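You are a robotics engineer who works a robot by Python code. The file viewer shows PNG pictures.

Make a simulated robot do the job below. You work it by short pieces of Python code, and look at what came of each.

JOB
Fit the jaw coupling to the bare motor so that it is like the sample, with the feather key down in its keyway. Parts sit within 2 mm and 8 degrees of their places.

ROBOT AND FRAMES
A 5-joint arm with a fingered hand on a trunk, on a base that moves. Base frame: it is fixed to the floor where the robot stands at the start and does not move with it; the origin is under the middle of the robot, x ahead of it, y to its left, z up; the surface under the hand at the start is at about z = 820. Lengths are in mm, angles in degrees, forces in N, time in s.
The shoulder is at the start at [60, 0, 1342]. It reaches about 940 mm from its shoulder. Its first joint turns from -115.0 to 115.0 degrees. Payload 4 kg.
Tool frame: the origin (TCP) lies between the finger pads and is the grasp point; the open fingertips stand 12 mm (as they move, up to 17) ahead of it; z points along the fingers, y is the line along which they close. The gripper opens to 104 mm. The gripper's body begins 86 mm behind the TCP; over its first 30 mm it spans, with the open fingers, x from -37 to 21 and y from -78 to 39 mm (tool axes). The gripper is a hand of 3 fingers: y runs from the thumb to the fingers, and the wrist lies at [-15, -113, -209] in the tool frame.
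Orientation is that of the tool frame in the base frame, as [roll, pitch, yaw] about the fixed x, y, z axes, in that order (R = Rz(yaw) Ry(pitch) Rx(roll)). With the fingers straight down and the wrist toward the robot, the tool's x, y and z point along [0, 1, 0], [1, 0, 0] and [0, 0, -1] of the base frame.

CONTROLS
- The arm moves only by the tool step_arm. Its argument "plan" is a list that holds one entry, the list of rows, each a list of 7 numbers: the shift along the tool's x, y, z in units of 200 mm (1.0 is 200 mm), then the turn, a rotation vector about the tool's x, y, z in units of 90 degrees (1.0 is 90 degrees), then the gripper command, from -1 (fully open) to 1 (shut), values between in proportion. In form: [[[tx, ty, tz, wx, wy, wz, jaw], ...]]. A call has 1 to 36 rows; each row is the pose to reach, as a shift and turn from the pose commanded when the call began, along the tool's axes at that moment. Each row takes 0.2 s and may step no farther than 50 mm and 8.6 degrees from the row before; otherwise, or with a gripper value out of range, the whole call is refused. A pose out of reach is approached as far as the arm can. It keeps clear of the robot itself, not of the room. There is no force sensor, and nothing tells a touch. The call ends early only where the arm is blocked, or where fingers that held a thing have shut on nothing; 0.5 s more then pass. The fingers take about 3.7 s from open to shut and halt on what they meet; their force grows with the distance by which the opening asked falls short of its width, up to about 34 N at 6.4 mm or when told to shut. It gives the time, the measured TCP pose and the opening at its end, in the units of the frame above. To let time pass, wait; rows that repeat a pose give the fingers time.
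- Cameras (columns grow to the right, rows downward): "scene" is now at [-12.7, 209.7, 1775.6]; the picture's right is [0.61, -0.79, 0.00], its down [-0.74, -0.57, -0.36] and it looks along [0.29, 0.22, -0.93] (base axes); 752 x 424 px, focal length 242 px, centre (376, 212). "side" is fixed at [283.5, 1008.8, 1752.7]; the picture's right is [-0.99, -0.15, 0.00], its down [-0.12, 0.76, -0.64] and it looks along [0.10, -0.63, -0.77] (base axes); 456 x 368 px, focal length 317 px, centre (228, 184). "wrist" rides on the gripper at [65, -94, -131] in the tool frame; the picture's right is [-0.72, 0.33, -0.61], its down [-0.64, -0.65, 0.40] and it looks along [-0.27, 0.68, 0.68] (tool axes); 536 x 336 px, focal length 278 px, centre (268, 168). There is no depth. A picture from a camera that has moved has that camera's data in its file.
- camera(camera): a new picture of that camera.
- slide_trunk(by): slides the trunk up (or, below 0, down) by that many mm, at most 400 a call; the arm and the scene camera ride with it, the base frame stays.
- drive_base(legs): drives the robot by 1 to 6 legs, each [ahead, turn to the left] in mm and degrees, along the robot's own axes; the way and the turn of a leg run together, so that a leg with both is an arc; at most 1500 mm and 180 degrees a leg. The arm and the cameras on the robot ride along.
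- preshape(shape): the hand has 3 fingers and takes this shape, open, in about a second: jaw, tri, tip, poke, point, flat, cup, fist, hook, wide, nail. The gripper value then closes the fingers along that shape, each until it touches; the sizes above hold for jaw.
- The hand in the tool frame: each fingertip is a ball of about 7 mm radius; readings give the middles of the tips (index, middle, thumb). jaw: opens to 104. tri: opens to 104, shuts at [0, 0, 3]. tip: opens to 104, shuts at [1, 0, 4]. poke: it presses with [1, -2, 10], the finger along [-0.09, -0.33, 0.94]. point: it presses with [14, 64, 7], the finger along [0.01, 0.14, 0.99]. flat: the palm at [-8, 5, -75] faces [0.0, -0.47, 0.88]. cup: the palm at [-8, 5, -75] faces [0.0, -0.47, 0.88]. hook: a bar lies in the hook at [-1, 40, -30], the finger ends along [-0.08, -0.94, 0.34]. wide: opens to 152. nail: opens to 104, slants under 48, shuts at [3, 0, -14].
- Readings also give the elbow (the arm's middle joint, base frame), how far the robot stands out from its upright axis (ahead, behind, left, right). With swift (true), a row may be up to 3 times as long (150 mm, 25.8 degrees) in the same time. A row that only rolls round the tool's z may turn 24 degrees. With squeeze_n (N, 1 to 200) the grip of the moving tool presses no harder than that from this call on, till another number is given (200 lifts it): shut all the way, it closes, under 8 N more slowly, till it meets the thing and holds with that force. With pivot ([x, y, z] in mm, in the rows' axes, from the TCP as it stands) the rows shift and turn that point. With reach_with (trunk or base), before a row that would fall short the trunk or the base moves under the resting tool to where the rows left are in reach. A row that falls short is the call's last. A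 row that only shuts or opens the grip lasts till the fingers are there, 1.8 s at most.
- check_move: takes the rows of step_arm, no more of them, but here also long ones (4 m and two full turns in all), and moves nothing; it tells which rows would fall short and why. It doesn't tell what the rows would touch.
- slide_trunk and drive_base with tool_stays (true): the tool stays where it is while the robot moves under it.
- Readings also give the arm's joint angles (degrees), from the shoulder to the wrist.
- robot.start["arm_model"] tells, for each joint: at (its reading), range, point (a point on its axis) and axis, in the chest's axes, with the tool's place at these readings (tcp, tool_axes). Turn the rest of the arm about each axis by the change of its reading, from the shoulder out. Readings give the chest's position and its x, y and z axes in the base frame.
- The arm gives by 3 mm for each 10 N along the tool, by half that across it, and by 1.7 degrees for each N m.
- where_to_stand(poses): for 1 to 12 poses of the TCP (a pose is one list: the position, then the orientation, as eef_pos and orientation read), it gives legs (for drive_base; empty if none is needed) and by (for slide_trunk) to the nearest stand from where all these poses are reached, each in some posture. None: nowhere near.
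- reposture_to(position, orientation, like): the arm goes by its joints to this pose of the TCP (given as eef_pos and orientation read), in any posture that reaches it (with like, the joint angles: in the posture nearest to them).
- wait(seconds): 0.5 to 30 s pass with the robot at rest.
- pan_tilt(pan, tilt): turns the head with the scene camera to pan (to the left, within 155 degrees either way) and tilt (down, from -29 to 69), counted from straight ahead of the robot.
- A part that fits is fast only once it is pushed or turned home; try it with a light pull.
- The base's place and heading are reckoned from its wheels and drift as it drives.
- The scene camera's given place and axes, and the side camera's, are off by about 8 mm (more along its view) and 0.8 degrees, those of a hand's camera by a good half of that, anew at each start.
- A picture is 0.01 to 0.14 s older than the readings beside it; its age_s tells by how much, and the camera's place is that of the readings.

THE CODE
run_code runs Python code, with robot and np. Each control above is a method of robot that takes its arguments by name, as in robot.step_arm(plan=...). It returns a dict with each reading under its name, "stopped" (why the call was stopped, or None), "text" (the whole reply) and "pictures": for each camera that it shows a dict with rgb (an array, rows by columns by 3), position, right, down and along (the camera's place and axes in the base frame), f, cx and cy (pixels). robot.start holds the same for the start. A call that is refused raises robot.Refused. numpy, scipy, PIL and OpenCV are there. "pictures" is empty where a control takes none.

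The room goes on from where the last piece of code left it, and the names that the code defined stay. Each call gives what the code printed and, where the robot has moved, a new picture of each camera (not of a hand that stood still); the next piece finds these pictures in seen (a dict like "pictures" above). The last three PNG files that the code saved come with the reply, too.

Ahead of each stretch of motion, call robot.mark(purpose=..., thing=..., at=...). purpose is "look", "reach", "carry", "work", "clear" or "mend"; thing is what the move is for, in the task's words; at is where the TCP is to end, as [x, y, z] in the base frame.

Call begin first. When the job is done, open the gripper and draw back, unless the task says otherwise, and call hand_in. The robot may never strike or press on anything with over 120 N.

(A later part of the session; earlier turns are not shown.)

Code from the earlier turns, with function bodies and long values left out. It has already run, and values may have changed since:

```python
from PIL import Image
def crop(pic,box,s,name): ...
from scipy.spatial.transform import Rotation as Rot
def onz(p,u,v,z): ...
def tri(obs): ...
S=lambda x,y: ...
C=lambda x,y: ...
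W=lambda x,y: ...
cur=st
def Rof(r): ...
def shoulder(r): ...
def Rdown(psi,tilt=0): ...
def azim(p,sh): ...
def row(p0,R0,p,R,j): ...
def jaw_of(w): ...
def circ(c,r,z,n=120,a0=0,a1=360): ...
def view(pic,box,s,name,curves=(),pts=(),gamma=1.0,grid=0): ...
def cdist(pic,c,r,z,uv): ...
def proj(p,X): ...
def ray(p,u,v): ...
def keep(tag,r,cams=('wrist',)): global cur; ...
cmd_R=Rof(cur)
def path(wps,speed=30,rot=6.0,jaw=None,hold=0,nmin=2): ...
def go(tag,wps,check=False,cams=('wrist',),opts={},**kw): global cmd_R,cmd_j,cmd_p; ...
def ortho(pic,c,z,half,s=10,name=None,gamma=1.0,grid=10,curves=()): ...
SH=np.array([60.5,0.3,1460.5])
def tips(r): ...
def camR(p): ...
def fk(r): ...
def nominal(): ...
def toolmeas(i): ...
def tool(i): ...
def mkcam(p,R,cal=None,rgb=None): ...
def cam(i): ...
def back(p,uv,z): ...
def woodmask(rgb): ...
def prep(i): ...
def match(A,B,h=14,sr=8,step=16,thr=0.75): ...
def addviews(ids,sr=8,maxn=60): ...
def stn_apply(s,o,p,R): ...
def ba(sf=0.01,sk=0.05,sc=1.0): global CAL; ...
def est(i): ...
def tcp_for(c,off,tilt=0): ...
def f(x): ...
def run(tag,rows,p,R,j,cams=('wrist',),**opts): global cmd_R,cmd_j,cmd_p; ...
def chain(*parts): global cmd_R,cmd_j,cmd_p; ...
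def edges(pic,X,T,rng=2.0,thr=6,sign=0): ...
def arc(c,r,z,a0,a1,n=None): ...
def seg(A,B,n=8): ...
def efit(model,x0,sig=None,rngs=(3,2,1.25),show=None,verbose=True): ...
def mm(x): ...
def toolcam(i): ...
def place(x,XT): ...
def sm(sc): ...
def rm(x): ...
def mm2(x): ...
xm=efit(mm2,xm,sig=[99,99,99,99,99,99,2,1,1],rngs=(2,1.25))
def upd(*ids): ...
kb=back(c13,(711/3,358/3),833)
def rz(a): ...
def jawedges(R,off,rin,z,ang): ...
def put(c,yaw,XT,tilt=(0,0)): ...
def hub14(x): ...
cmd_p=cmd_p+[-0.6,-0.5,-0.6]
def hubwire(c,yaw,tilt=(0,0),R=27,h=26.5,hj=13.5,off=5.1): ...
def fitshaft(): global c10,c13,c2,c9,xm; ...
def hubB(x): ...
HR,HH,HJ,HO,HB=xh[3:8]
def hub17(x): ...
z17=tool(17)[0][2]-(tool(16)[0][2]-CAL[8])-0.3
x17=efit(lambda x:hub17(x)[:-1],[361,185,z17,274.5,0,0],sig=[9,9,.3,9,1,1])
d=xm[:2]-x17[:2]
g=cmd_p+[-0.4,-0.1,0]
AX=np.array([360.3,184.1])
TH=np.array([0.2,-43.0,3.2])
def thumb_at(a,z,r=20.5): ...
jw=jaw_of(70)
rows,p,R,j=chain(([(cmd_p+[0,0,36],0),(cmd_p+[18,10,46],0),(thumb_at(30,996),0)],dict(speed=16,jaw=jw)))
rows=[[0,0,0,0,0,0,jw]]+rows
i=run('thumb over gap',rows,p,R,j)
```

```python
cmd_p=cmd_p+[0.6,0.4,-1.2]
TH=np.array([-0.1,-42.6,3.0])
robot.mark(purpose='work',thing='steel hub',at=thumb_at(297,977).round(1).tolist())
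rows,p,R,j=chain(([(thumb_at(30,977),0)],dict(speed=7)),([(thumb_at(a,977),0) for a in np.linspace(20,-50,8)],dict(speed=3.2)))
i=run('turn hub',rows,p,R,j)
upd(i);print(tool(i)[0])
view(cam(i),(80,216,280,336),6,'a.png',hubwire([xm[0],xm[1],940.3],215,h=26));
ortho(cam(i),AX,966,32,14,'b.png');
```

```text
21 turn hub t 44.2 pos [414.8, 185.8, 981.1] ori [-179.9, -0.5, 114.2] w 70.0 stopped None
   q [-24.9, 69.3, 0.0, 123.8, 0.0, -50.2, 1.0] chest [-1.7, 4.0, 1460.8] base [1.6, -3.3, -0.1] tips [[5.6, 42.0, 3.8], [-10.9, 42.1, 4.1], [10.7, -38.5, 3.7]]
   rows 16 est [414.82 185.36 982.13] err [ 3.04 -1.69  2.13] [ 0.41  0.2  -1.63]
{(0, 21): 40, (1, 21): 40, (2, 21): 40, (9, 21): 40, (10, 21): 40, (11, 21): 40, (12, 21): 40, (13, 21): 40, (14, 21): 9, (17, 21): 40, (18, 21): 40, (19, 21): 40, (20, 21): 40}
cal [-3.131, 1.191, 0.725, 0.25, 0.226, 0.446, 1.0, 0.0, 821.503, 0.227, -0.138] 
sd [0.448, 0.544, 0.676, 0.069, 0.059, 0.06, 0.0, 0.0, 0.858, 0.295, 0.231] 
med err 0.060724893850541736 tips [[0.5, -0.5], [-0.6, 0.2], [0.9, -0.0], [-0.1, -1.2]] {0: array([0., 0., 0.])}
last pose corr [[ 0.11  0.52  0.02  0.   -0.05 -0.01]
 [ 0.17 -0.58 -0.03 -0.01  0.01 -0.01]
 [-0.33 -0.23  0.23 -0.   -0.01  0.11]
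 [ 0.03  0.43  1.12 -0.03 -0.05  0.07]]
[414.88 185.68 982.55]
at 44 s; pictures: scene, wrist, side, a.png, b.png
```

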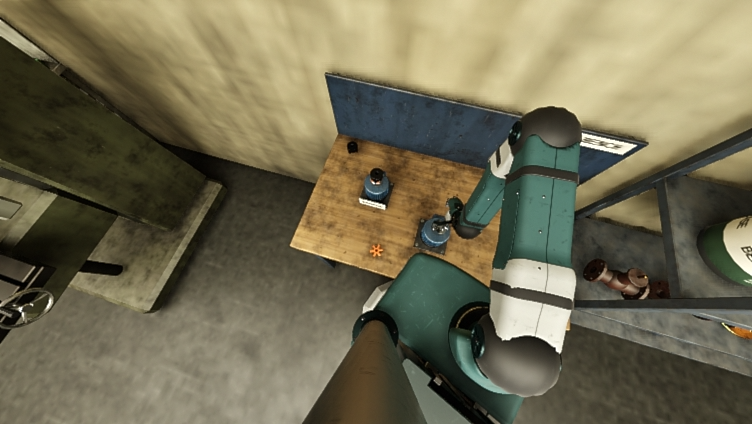

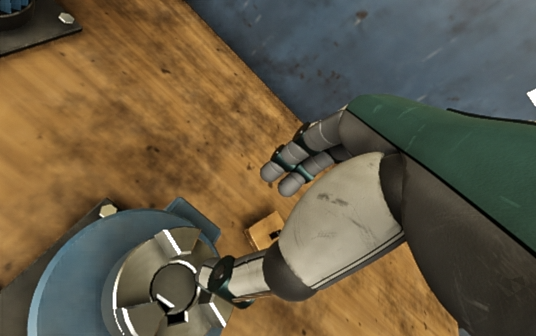

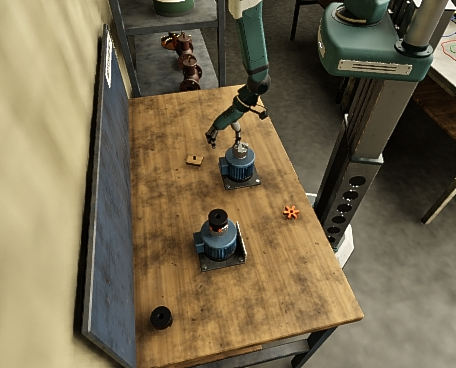

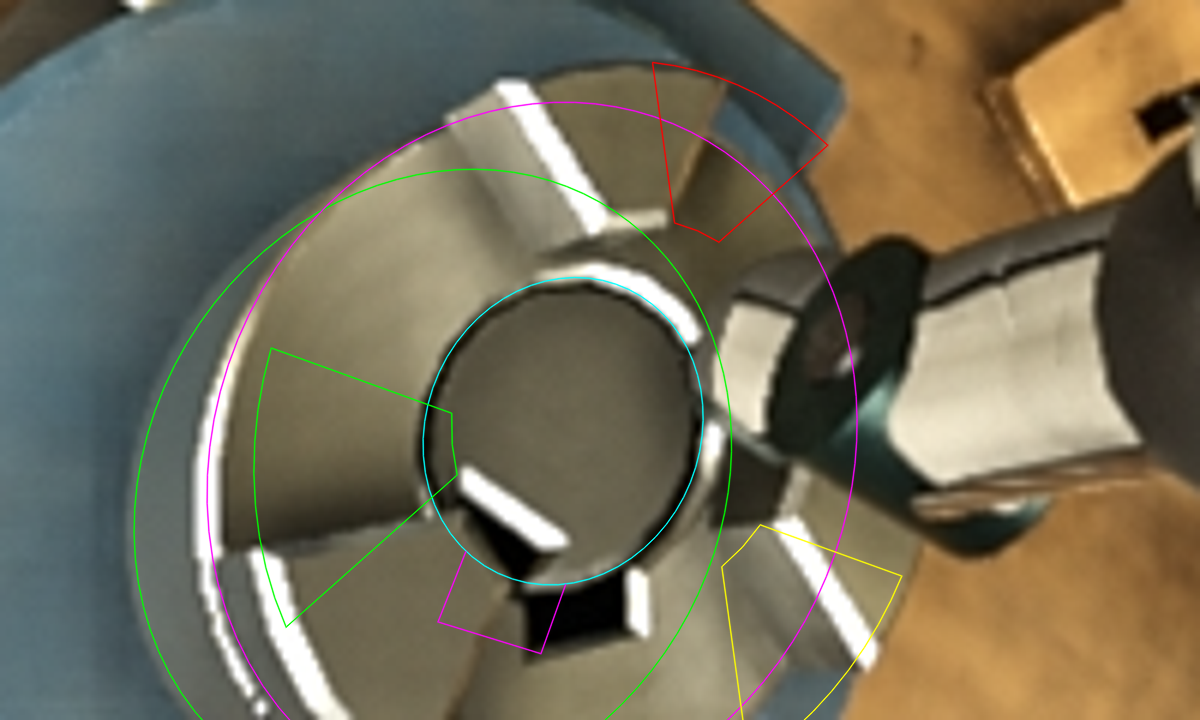

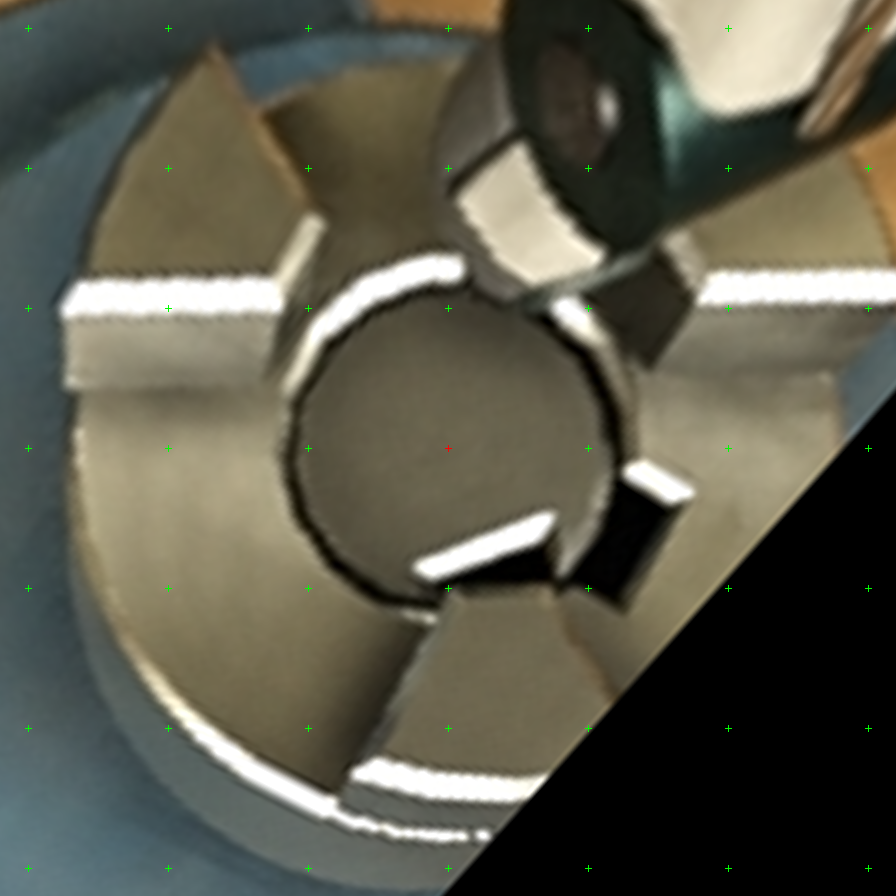

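```python
AXT=np.array([0,np.sin(np.radians(37)),np.cos(np.radians(37))]);WR=np.array([-15.0,-113.5,-209.2])
from scipy.optimize import brentq
def Rlean(psi,beta): return Rdown(psi)@Rot.from_euler('y',beta,degrees=True).as_matrix()
def pinch_pose(c,psi,off=np.zeros(3)):
    """pose with the pinch line level at azimuth psi and the tool point off at c"""
    def e(b):
        R=Rlean(psi,b);w=np.array(c)-R@off+R@WR-SH;a=R@AXT;return w[0]*a[1]-w[1]*a[0]
    b=brentq(e,-60,60);R=Rlean(psi,b);return np.array(c)-R@off,R,b
c21=cam(21)
def hub21(x):
    J=[jawedges(HR,HO,14,HH+HJ,a) for a in (60,180,300)]
    L=[J[1]['cw'],J[1]['out'],J[2]['cw'],J[0]['out'],arc((0,0),HR,HH,125,150),arc((0,0),HR,0,225,280),seg([16.3,-2.5,HH],[16.3,2.5,HH],5)]
    return [(c21,*put(x[:3],x[3],a)) for a in L]
x21=efit(hub21,[*AX,940.3,241],sig=[9,9,1,9])
for psi in (60,54,49,29,20,15,10):
    p,R,b=pinch_pose([*AX,956],psi,np.array([1,0,3.5]))
    k=np.r_[AX,966]+rz(201.5)@np.array([16,0,0])
    print(psi,round(b,1),p,proj(mkcam(p,R),k),robot.check_move(plan=[[row(cmd_p,cmd_R,p,R,0)]])['text'][:60])
```

```text
fit [359.12 184.1  943.14 240.49] sd [0.1  0.06 0.27 0.22] med px 0.3654820297464412
60 -22.7 [359.93 184.32 959.61] [253.42 228.71] every row is in reach
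fingertips at the last pose, as now be
54 -17.7 [360.21 184.16 959.64] [252.02 230.78] every row is in reach
fingertips at the last pose, as now be
49 -13.8 [360.4  184.01 959.64] [251.37 232.53] every row is in reach
fingertips at the last pose, as now be
29 -0.1 [360.78 183.23 959.5 ] [252.39 238.54] every row is in reach
fingertips at the last pose, as now be
20 6.0 [360.77 182.82 959.38] [254.25 240.25] every row is in reach
fingertips at the last pose, as now be
15 9.5 [360.7  182.59 959.29] [255.52 240.82] every row is in reach
fingertips at the last pose, as now be
10 13.2 [360.61 182.35 959.18] [256.91 241.06] every row is in reach
fingertips at the last pose, as now be
at 44 s; pictures: scene, wrist, side
```

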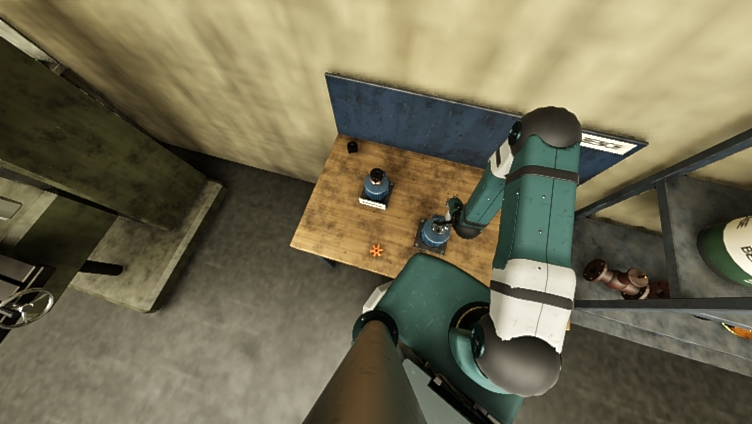

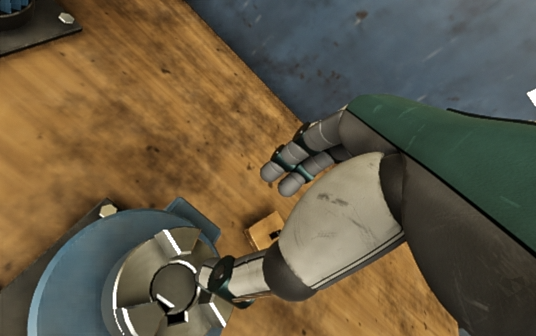

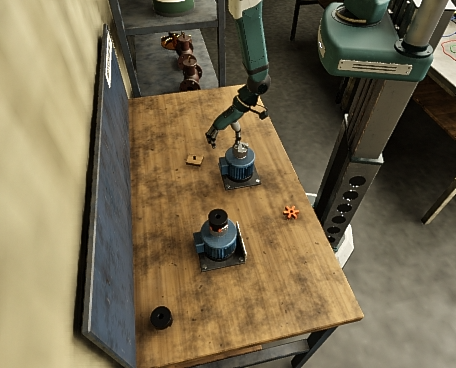

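```python
p1,R1,b=pinch_pose([*AX,956],50,np.array([1,0,3.5]))
robot.mark(purpose='mend',thing='steel hub',at=p1.round(1).tolist())
rows,p,R,j=chain(([(thumb_at(-30,977.5),0),(thumb_at(-10,979),0)],dict(speed=6)),([(thumb_at(-5,996),0),(p1+[0,0,42],R1)],dict(speed=16)))
print(robot.check_move(plan=[rows])['text'])
i=run('over hub leaned',rows,p,R,j)
r=robot.preshape(shape='tip');keep('tip',r);cmd_j=-1.0;print(r['text'])
upd(i,i+1);print(tool(i)[0])
Image.fromarray(np.hstack([view(cam(k),(150,140,330,336),4,None,hubwire([xm[0],xm[1],940.3],240.5,h=26)) for k in (i,i+1)])).save('a.png')
```

```text
every row is in reach
fingertips at the last pose, as now bent (base frame): [[384.0, 219.0, 997.0], [397.0, 209.0, 1002.0], [328.0, 161.0, 997.0]]
22 over hub leaned t 46.9 pos [359.2, 183.6, 1002.5] ori [-179.9, 14.5, 140.0] w 71.8 stopped None
   q [-31.4, 68.1, 0.0, 133.7, 0.0, -61.1, -23.5] chest [-0.1, 0.2, 1461.2] base [1.6, -3.3, -0.1] tips [[5.6, 42.0, 3.8], [-10.9, 42.1, 4.1], [0.6, -43.2, 3.0]]
   rows 11 est [ 359.76  183.25 1003.29] err [-0.61 -0.8   1.65] [-0.12  0.08 -0.01]
23 tip t 47.8 pos [359.3, 183.6, 1002.6] ori [-179.9, 14.4, 139.9] w 98.5 stopped None
   q [-31.4, 68.1, 0.0, 133.6, 0.0, -61.0, -23.3] chest [-0.1, 0.0, 1461.2] base [1.6, -3.3, -0.1] tips [[0.1, 58.4, 2.4], [-9.1, -3.3, -44.8], [-0.3, -58.4, 0.9]]
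time_s: 47.8
eef_pos: [359.3, 183.6, 1002.6]
orientation: [-179.9, 14.4, 139.9]
gripper_width: 98.5
shape: tip
fingertips: [[0.1, 58.4, 2.4], [-9.1, -3.3, -44.8], [-0.3, -58.4, 0.9]]
joint angles: [-31.4, 68.1, 0.0, 133.6, 0.0, -61.0, -23.3]
elbow: [341.4, 172.1, 1551.5]
trunk travel left (down, up): [-975.0, 15.0]
robot x, y, heading: [1.6, -3.3, -0.1]
stands out: [420.0, 286.0, 326.0, 326.0]
chest position: [-0.1, 0.0, 1461.2]
chest axes: [[1.0, 0.0, 0.0], [0.0, 1.0, -0.0002], [0.0, 0.0002, 1.0]]
head pan, tilt: [37.7, 68.8]
{(0, 22): 40, (1, 22): 40, (2, 22): 40, (9, 22): 40, (10, 22): 40, (11, 22): 40, (12, 22): 40, (13, 22): 40, (17, 22): 40, (18, 22): 40, (19, 22): 40, (20, 22): 40, (21, 22): 40, (0, 23): 40, (1, 23): 40, (2, 23): 40, (9, 23): 40, (10, 23): 40, (11, 23): 40, (12, 23): 40, (13, 23): 40, (17, 23): 40, (18, 23): 40, (19, 23): 40, (20, 23): 40, (21, 23): 40, (22, 23): 40}
cal [-2.965, 1.301, 0.72, 0.231, 0.235, 0.448, 1.0, 0.0, 821.493, 0.112, -0.208] 
sd [0.406, 0.517, 0.648, 0.063, 0.056, 0.057, 0.0, 0.0, 0.852, 0.239, 0.202] 
med err 0.05728296125735013 tips [[0.4, -0.4], [-0.6, 0.2], [0.8, 0.1], [-0.2, -1.1]] {0: array([0., 0., 0.])}
last pose corr [[-0.25 -0.25  0.18 -0.   -0.    0.11]
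 [ 0.09  0.4   1.1  -0.03 -0.04  0.06]
 [-0.48 -0.02  0.16  0.01 -0.06  0.07]
 [-0.49 -0.06  0.21  0.02 -0.04  0.04]]
[ 359.57  183.54 1002.98]
at 48 s; pictures: scene, wrist, side, a.png
```

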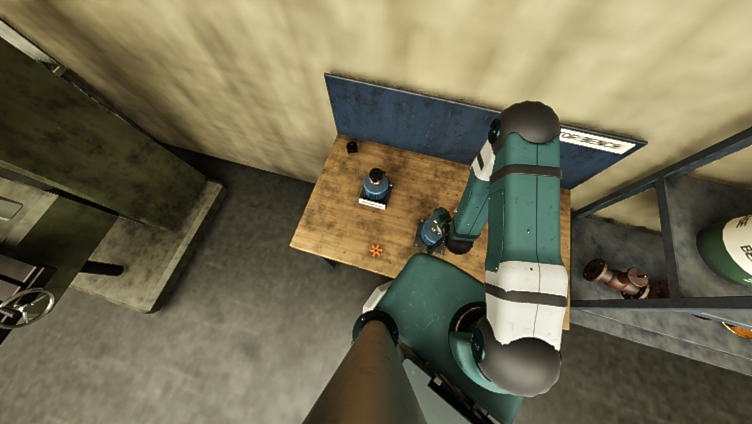

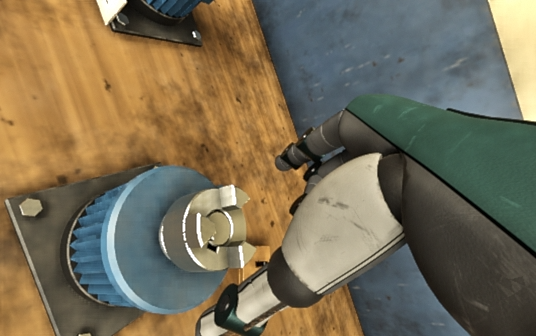

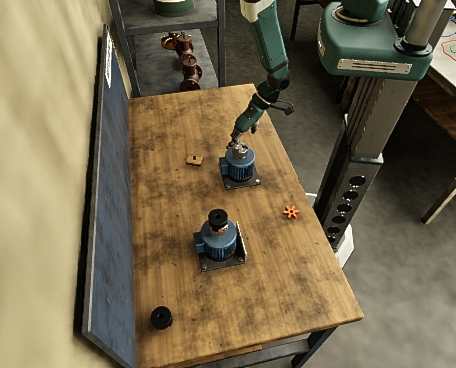

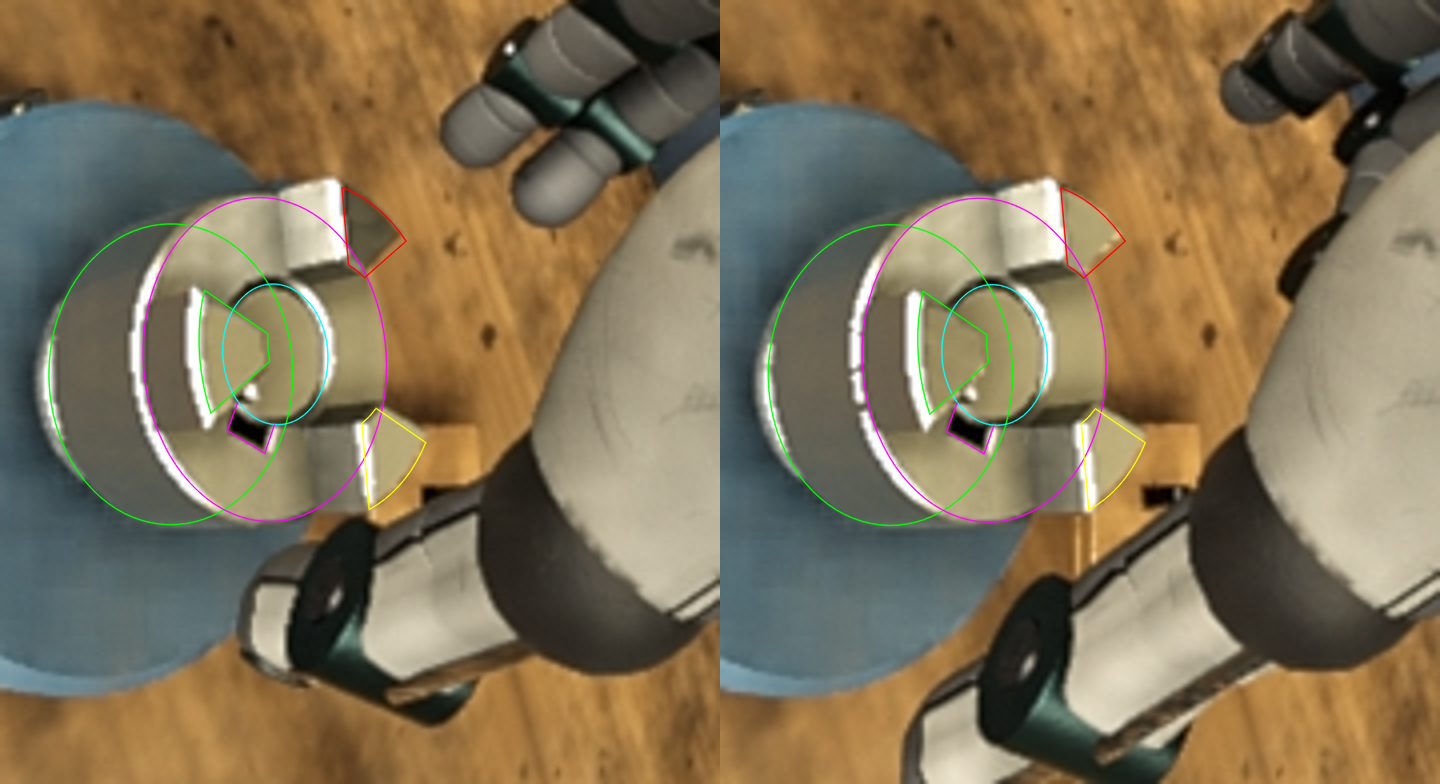

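```python
cmd_p=cmd_p+[-0.6,-0.4,1.0]
fitshaft();AX=xm[:2].copy()
OFF=np.array([0.3,-0.3,2.8])
p1,R1,b=pinch_pose([*AX,956.5],50,OFF)
robot.mark(purpose='reach',thing='steel hub',at=p1.round(1).tolist())
rows,p,R,j=chain(([(p1,R1)],dict(speed=10,jaw=jaw_of(70))))
rows.append(rows[-1][:6]+[1.0])
i=run('pinch hub',rows,p,R,1.0,squeeze_n=8)
upd(i);print(tool(i)[0])
view(cam(i),(170,150,330,300),6,'a.png',hubwire([xm[0],xm[1],940.3],240.5,h=26));
print(tool(i)[0]+np.array(cur['fingertips'])@tool(i)[1].T)
```

```text
fit [360.32 184.05  10.95 965.48  21.89 930.15   0.79  55.35 919.17] sd [0.09 0.02 0.04 0.11 0.06 0.26 0.33 1.   1.  ] med px 0.12535207751042152
24 pinch hub t 51.2 pos [360.1, 184.7, 961.2] ori [-179.9, 14.4, 139.9] w 50.8 stopped None
   q [-31.6, 75.8, 0.0, 127.3, 0.0, -62.4, -23.2] chest [0.0, 0.0, 1461.2] base [1.6, -3.3, -0.1] tips [[-0.6, 33.3, 3.2], [-9.0, -3.5, -52.9], [-0.3, -32.9, 2.3]]
   rows 7 est [359.87 184.61 960.77] err [-0.32  0.07  1.48] [-0.05  0.11 -0.09]
{(0, 24): 40, (1, 24): 40, (2, 24): 40, (9, 24): 40, (10, 24): 40, (11, 24): 40, (12, 24): 40, (13, 24): 27, (17, 24): 40, (18, 24): 40, (19, 24): 40, (20, 24): 40, (21, 24): 40, (22, 24): 40, (23, 24): 40}
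cal [-3.043, 1.294, 0.771, 0.228, 0.239, 0.454, 1.0, 0.0, 821.442, 0.11, -0.176] 
sd [0.392, 0.509, 0.64, 0.062, 0.054, 0.056, 0.0, 0.0, 0.848, 0.222, 0.196] 
med err 0.056413188520775565 tips [[0.4, -0.5], [-0.7, 0.2], [0.8, -0.0], [-0.2, -1.2]] {0: array([0., 0., 0.])}
last pose corr [[ 0.09  0.39  1.09 -0.03 -0.04  0.06]
 [-0.51 -0.05  0.13  0.   -0.06  0.06]
 [-0.52 -0.08  0.18  0.01 -0.04  0.04]
 [ 0.27  0.15  0.28  0.02  0.    0.07]]
[360.15 184.82 960.61]
[[ 382.62  209.43  957.6 ]
 [ 354.53  185.1  1014.09]
 [ 339.66  159.07  958.52]]
at 51 s; pictures: scene, wrist, side, a.png
```

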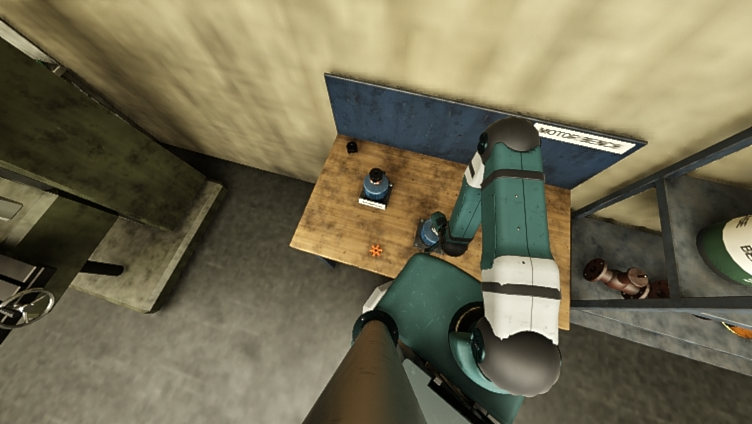

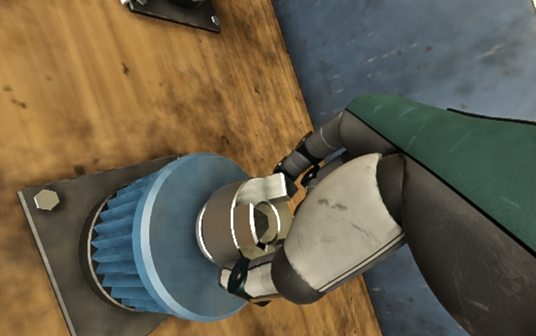

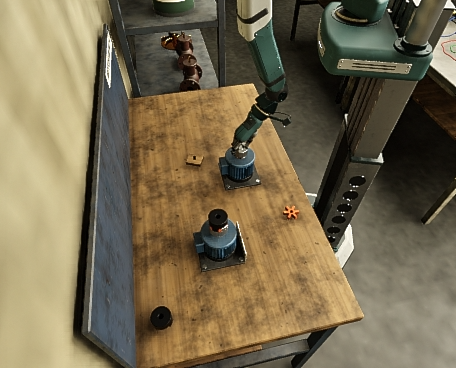

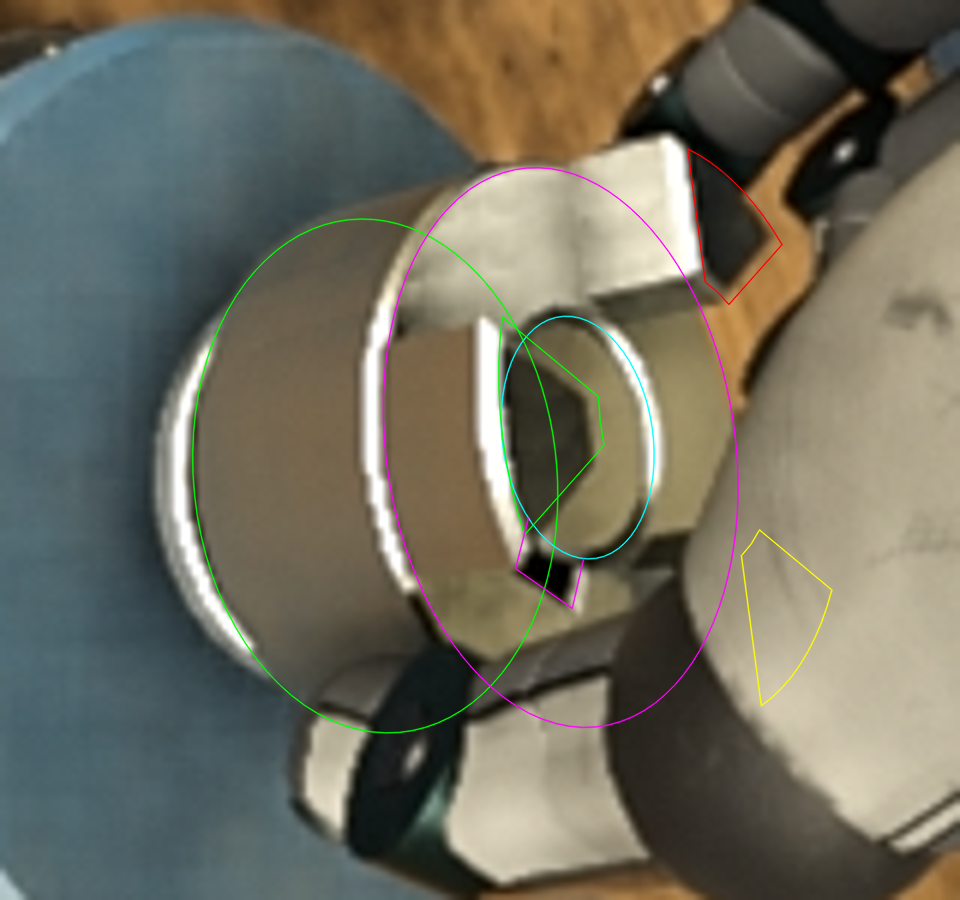

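```python
OFF=np.array([0,-0.4,2.75]);PC=cmd_p+cmd_R@OFF;print(PC)
def twist(a0,a1,n,c0=None,c1=None,j=1.0):
    t=np.arange(1,n+1)/n;s=0.5*t+0.5*(3*t**2-2*t**3);c0=PC if c0 is None else c0;c1=c0 if c1 is None else c1
    ps=[pinch_pose(c0+(c1-c0)*u,a0+(a1-a0)*u,OFF) for u in s]
    return [row(cmd_p,cmd_R,p,R,j) for p,R,_ in ps],ps[-1][0],ps[-1][1],j
rows,p,R,j=twist(50,14,12)
robot.mark(purpose='work',thing='steel hub',at=p.round(1).tolist())
print(robot.check_move(plan=[rows])['text'])
i=run('twist hub',rows,p,R,j)
upd(i);print(tool(i)[0])
view(cam(i),(170,150,330,300),6,'a.png',hubwire([xm[0],xm[1],940.3],204.5,h=26));
ortho(cam(i),AX,965.5,32,14,'b.png');
```

```text
[360.47 183.79 956.62]
every row is in reach
fingertips at the last pose, as now bent (base frame): [[394.0, 192.0, 955.0], [362.0, 165.0, 1010.0], [330.0, 176.0, 957.0]]
25 twist hub t 54.1 pos [361.7, 183.6, 959.9] ori [-179.7, -10.3, 103.8] w 50.3 stopped None
   q [-27.3, 76.5, 0.0, 127.1, 0.0, -61.6, 17.0] chest [-0.1, -0.2, 1461.2] base [1.6, -3.3, -0.1] tips [[-0.6, 33.3, 3.2], [-9.2, -2.3, -59.2], [1.3, -33.2, 3.0]]
   rows 12 est [361.23 182.94 960.24] err [ 0.26 -0.47  0.91] [-0.07  0.3  -0.14]
{(0, 25): 40, (1, 25): 40, (2, 25): 40, (9, 25): 40, (10, 25): 40, (11, 25): 40, (12, 25): 40, (13, 25): 40, (14, 25): 17, (15, 25): 15, (16, 25): 5, (17, 25): 40, (18, 25): 40, (19, 25): 40, (20, 25): 40, (21, 25): 40, (22, 25): 40, (23, 25): 40, (24, 25): 40}
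cal [-2.976, 1.152, 0.806, 0.238, 0.223, 0.451, 1.0, 0.0, 821.531, 0.042, -0.088] 
sd [0.375, 0.496, 0.629, 0.059, 0.052, 0.055, 0.0, 0.0, 0.838, 0.195, 0.174] 
med err 0.055734464833352024 tips [[0.6, -0.4], [-0.5, 0.2], [0.9, 0.0], [-0.1, -1.2]] {0: array([0., 0., 0.])}
last pose corr [[-0.54 -0.02  0.13  0.   -0.07  0.06]
 [-0.55 -0.05  0.19  0.01 -0.05  0.03]
 [ 0.27  0.18  0.29  0.01 -0.    0.07]
 [ 0.38  0.62  0.43  0.05 -0.06 -0.02]]
[361.49 183.37 960.08]
at 54 s; pictures: scene, wrist, side, a.png, b.png
```

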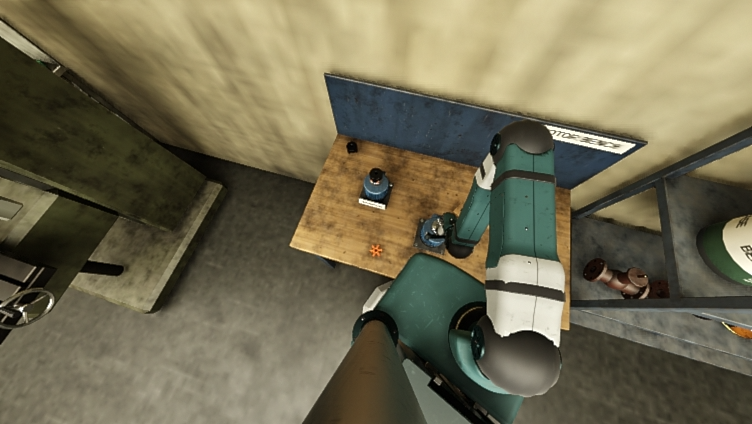

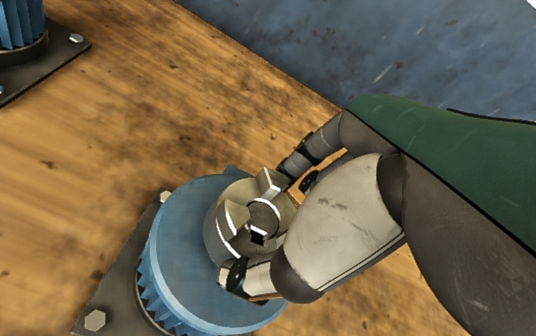

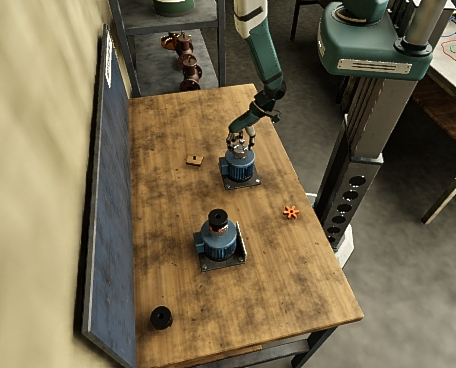

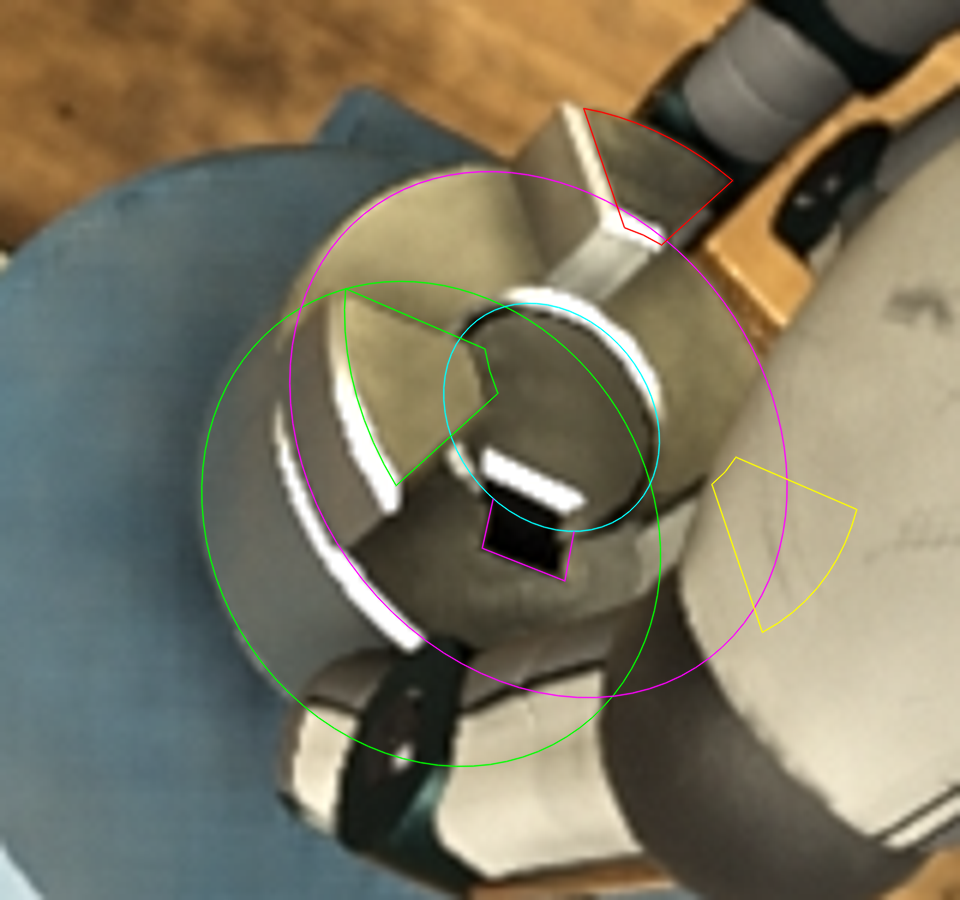

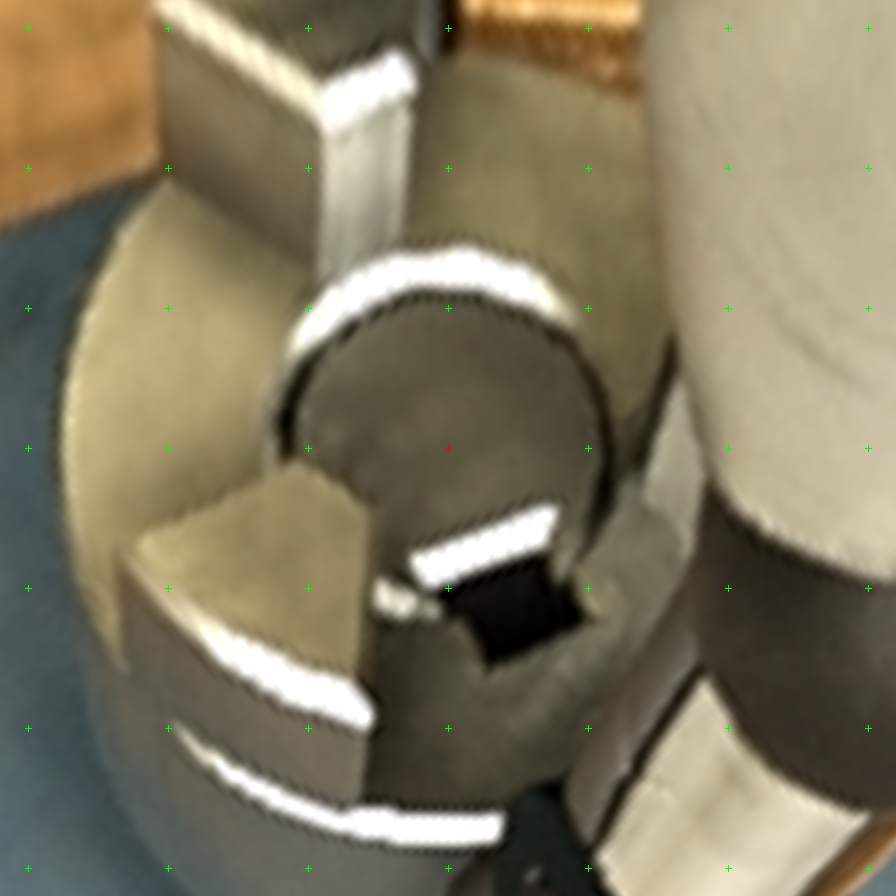

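```python
def rortho(pic,c,z,ang,half,s,gamma=1,grid=2):
    """top view with direction ang pointing up"""
    Q=rz(-ang);c3=np.r_[c[:2],0]
    p=dict(pic,position=Q@(pic['position']-c3),right=Q@pic['right'],down=Q@pic['down'],along=Q@pic['along'])
    return ortho(p,(0,0),z,half,s,gamma=gamma,grid=grid)
KW=AX+rz(201.3)[:2,0]*11.5
Image.fromarray(np.hstack([rortho(cam(k),KW,965.5,21.3,10,25,gamma=.7) for k in (13,21,25)])).save('a.png')
c25=cam(25)
def hub25(x):
    J=[jawedges(HR,HO,14,HH+HJ,a) for a in (60,180,300)]
    L=[J[2]['cw'],J[2]['ccw'],J[1]['out'],arc((0,0),HR,HH,230,275),arc((0,0),HR,HH,128,150),seg([16.3,-2.5,HH],[16.3,2.5,HH],5)]
    return [(c25,*put(x[:3],x[3],a)) for a in L]
x25=efit(hub25,[*AX,939.5,204.5],sig=[9,9,1,9],show='b.png')
```

```text
fit [360.19 184.54 940.54 206.44] sd [0.21 0.06 0.27 0.21] med px 0.08362646944660833
at 54 s; pictures: a.png, b.png
```

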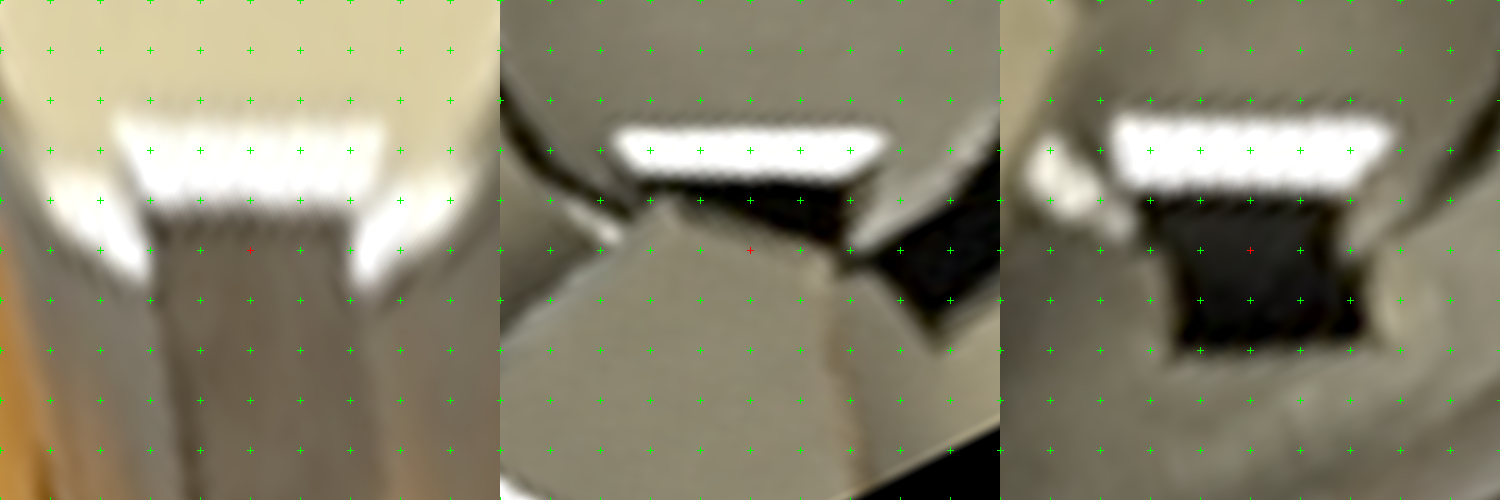

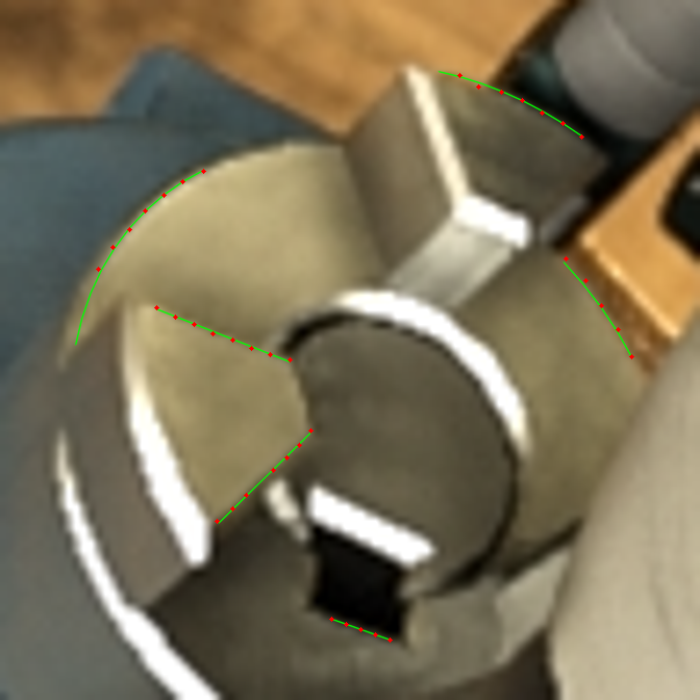

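```python
PC2=PC+[0,-0.3,-0.3]
rows,p,R,j=twist(14,9,4,PC,PC2);PC=PC2
i=run('twist hub 2',rows,p,R,j)
upd(i);print(tool(i)[0])
c25=cam(i)
x25=efit(hub25,[*AX,940,201.5],sig=[9,9,1,9])
Image.fromarray(np.hstack([rortho(cam(k),KW,965.5,21.3,10,30,gamma=.7) for k in (25,26)])).save('a.png')
# the key in its block, from the views so far
ims=[ortho(cam(k),kb,833,40,6) for k in (13,21,23)]
Image.fromarray(np.hstack(ims)).save('b.png')
```

```text
26 twist hub 2 t 55.2 pos [362.2, 182.3, 961.2] ori [180.0, -14.0, 98.9] w 50.4 stopped None
   q [-26.7, 77.7, 0.0, 127.2, 0.0, -64.1, 22.6] chest [-0.2, 0.0, 1461.2] base [1.6, -3.3, -0.1] tips [[-0.6, 33.3, 3.2], [-9.2, -2.3, -59.2], [0.5, -32.8, 3.1]]
   rows 4 est [361.52 182.7  960.8 ] err [ 0.56 -0.19  1.8 ] [-0.    0.01 -0.09]
{(0, 26): 40, (1, 26): 40, (2, 26): 40, (9, 26): 40, (10, 26): 40, (11, 26): 40, (12, 26): 40, (13, 26): 40, (14, 26): 13, (15, 26): 11, (16, 26): 9, (17, 26): 40, (18, 26): 40, (19, 26): 40, (20, 26): 40, (21, 26): 40, (22, 26): 40, (23, 26): 40, (24, 26): 40, (25, 26): 40}
cal [-3.14, 1.166, 0.881, 0.236, 0.22, 0.454, 1.0, 0.0, 821.457, 0.045, 0.022] 
sd [0.358, 0.484, 0.619, 0.057, 0.05, 0.054, 0.0, 0.0, 0.83, 0.166, 0.155] 
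med err 0.05560014112872419 tips [[0.5, -0.5], [-0.6, 0.2], [0.9, -0.1], [-0.1, -1.2]] {0: array([0., 0., 0.])}
last pose corr [[-0.59 -0.09  0.2   0.01 -0.06  0.02]
 [ 0.24  0.16  0.29  0.01 -0.01  0.06]
 [ 0.42  0.66  0.49  0.05 -0.06 -0.02]
 [-0.18 -0.16 -0.59 -0.06 -0.03  0.1 ]]
[361.35 182.69 960.07]
fit [360.31 183.9  940.49 202.91] sd [0.2  0.06 0.27 0.2 ] med px 0.09758711994963269
at 55 s; pictures: scene, wrist, side, a.png, b.png
```

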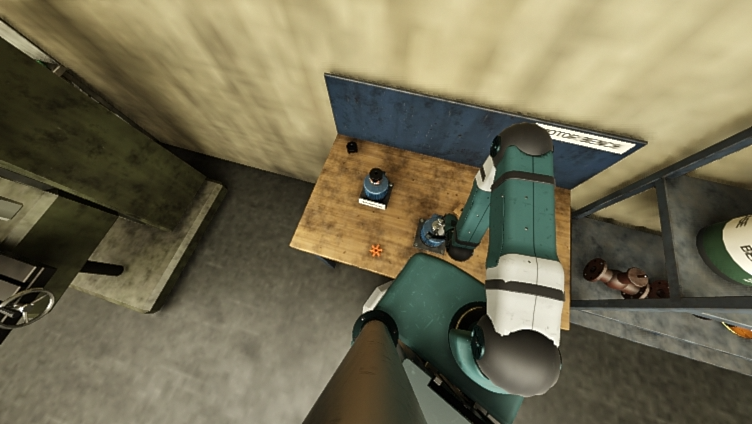

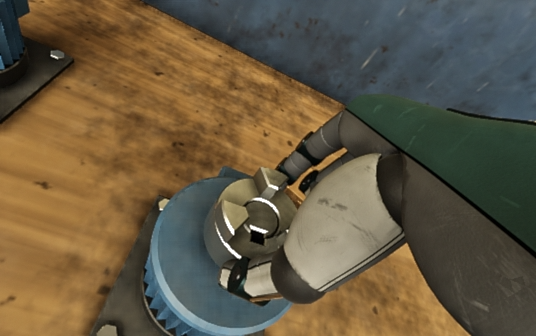

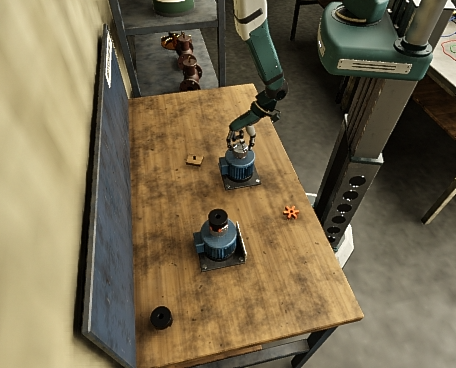

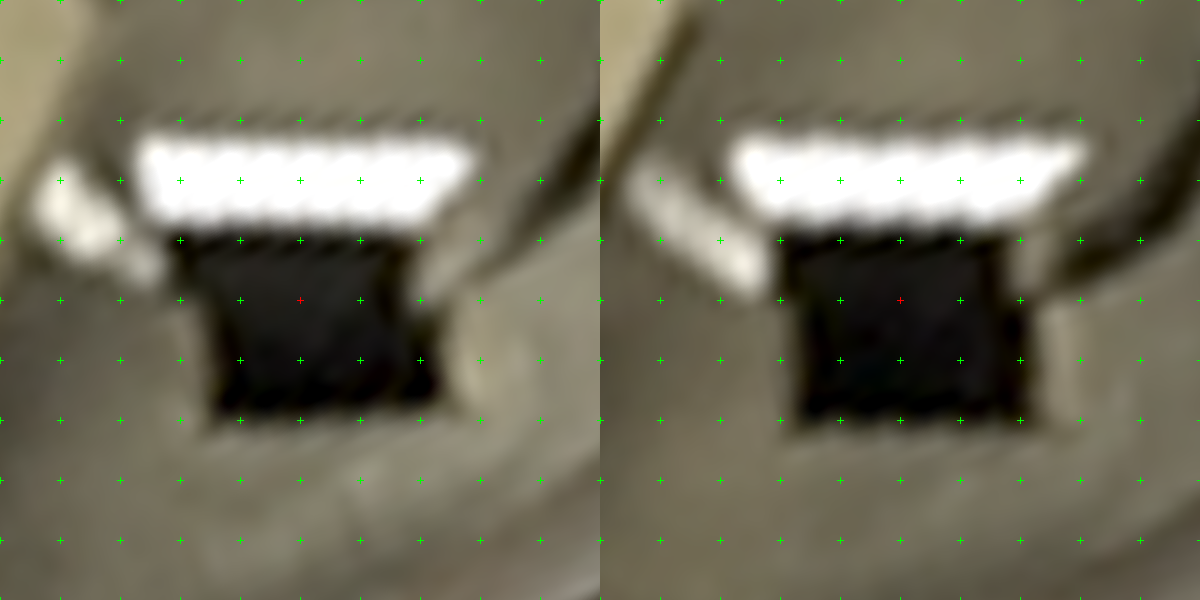

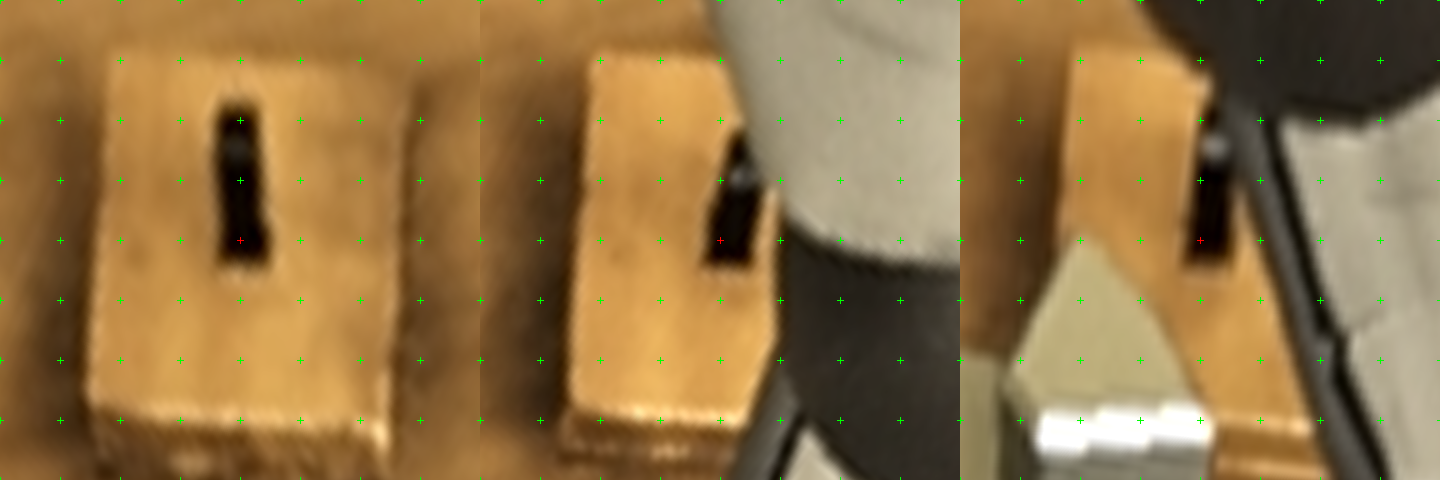

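```python
PC2=PC+[0,0.1,0]
rows,p,R,j=twist(9,6.9,3,PC,PC2);PC=PC2
rows.append(rows[-1]);rows.append(rows[-1][:6]+[jaw_of(72)])
i=run('hub released',rows,p,R,jaw_of(72))
upd(i);print(tool(i)[0])
c25=cam(i)
x25=efit(hub25,[*AX,940,201.5],sig=[9,9,1,9])
Image.fromarray(np.hstack([rortho(cam(k),KW,965.5,21.3,10,30,gamma=.7) for k in (26,27)])).save('a.png')
```

```text
27 hub released t 57.0 pos [360.6, 184.4, 959.2] ori [-179.6, -15.6, 96.7] w 74.2 stopped None
   q [-26.6, 78.1, 0.0, 127.2, 0.0, -64.7, 25.2] chest [0.0, -0.1, 1461.2] base [1.6, -3.3, -0.1] tips [[-0.4, 42.8, 4.0], [-8.8, -3.0, -48.5], [-0.3, -44.0, 3.6]]
   rows 5 est [360.59 183.5  959.77] err [-0.36  0.6   0.8 ] [-0.09  0.32 -0.06]
{(0, 27): 40, (1, 27): 40, (2, 27): 40, (9, 27): 40, (10, 27): 40, (11, 27): 40, (12, 27): 40, (13, 27): 40, (14, 27): 9, (15, 27): 6, (16, 27): 8, (17, 27): 40, (18, 27): 40, (19, 27): 40, (20, 27): 40, (21, 27): 40, (22, 27): 40, (23, 27): 40, (24, 27): 40, (25, 27): 40, (26, 27): 40}
cal [-3.003, 1.181, 0.77, 0.25, 0.202, 0.442, 1.0, 0.0, 821.632, -0.012, 0.053] 
sd [0.345, 0.474, 0.611, 0.054, 0.048, 0.053, 0.0, 0.0, 0.824, 0.144, 0.142] 
med err 0.055148369852109025 tips [[0.5, -0.2], [-0.5, 0.4], [0.9, 0.2], [-0.1, -0.9]] {0: array([0., 0., 0.])}
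last pose corr [[ 0.25  0.19  0.34  0.01 -0.01  0.06]
 [ 0.3   0.7   0.43  0.05 -0.05 -0.02]
 [-0.32 -0.1  -0.66 -0.06 -0.02  0.1 ]
 [ 1.08 -0.59  0.46  0.06 -0.02 -0.09]]
[361.43 183.31 959.75]
fit [360.43 184.47 940.43 200.81] sd [0.2  0.06 0.27 0.2 ] med px 0.024797940809874353
at 57 s; pictures: scene, wrist, side, a.png
```

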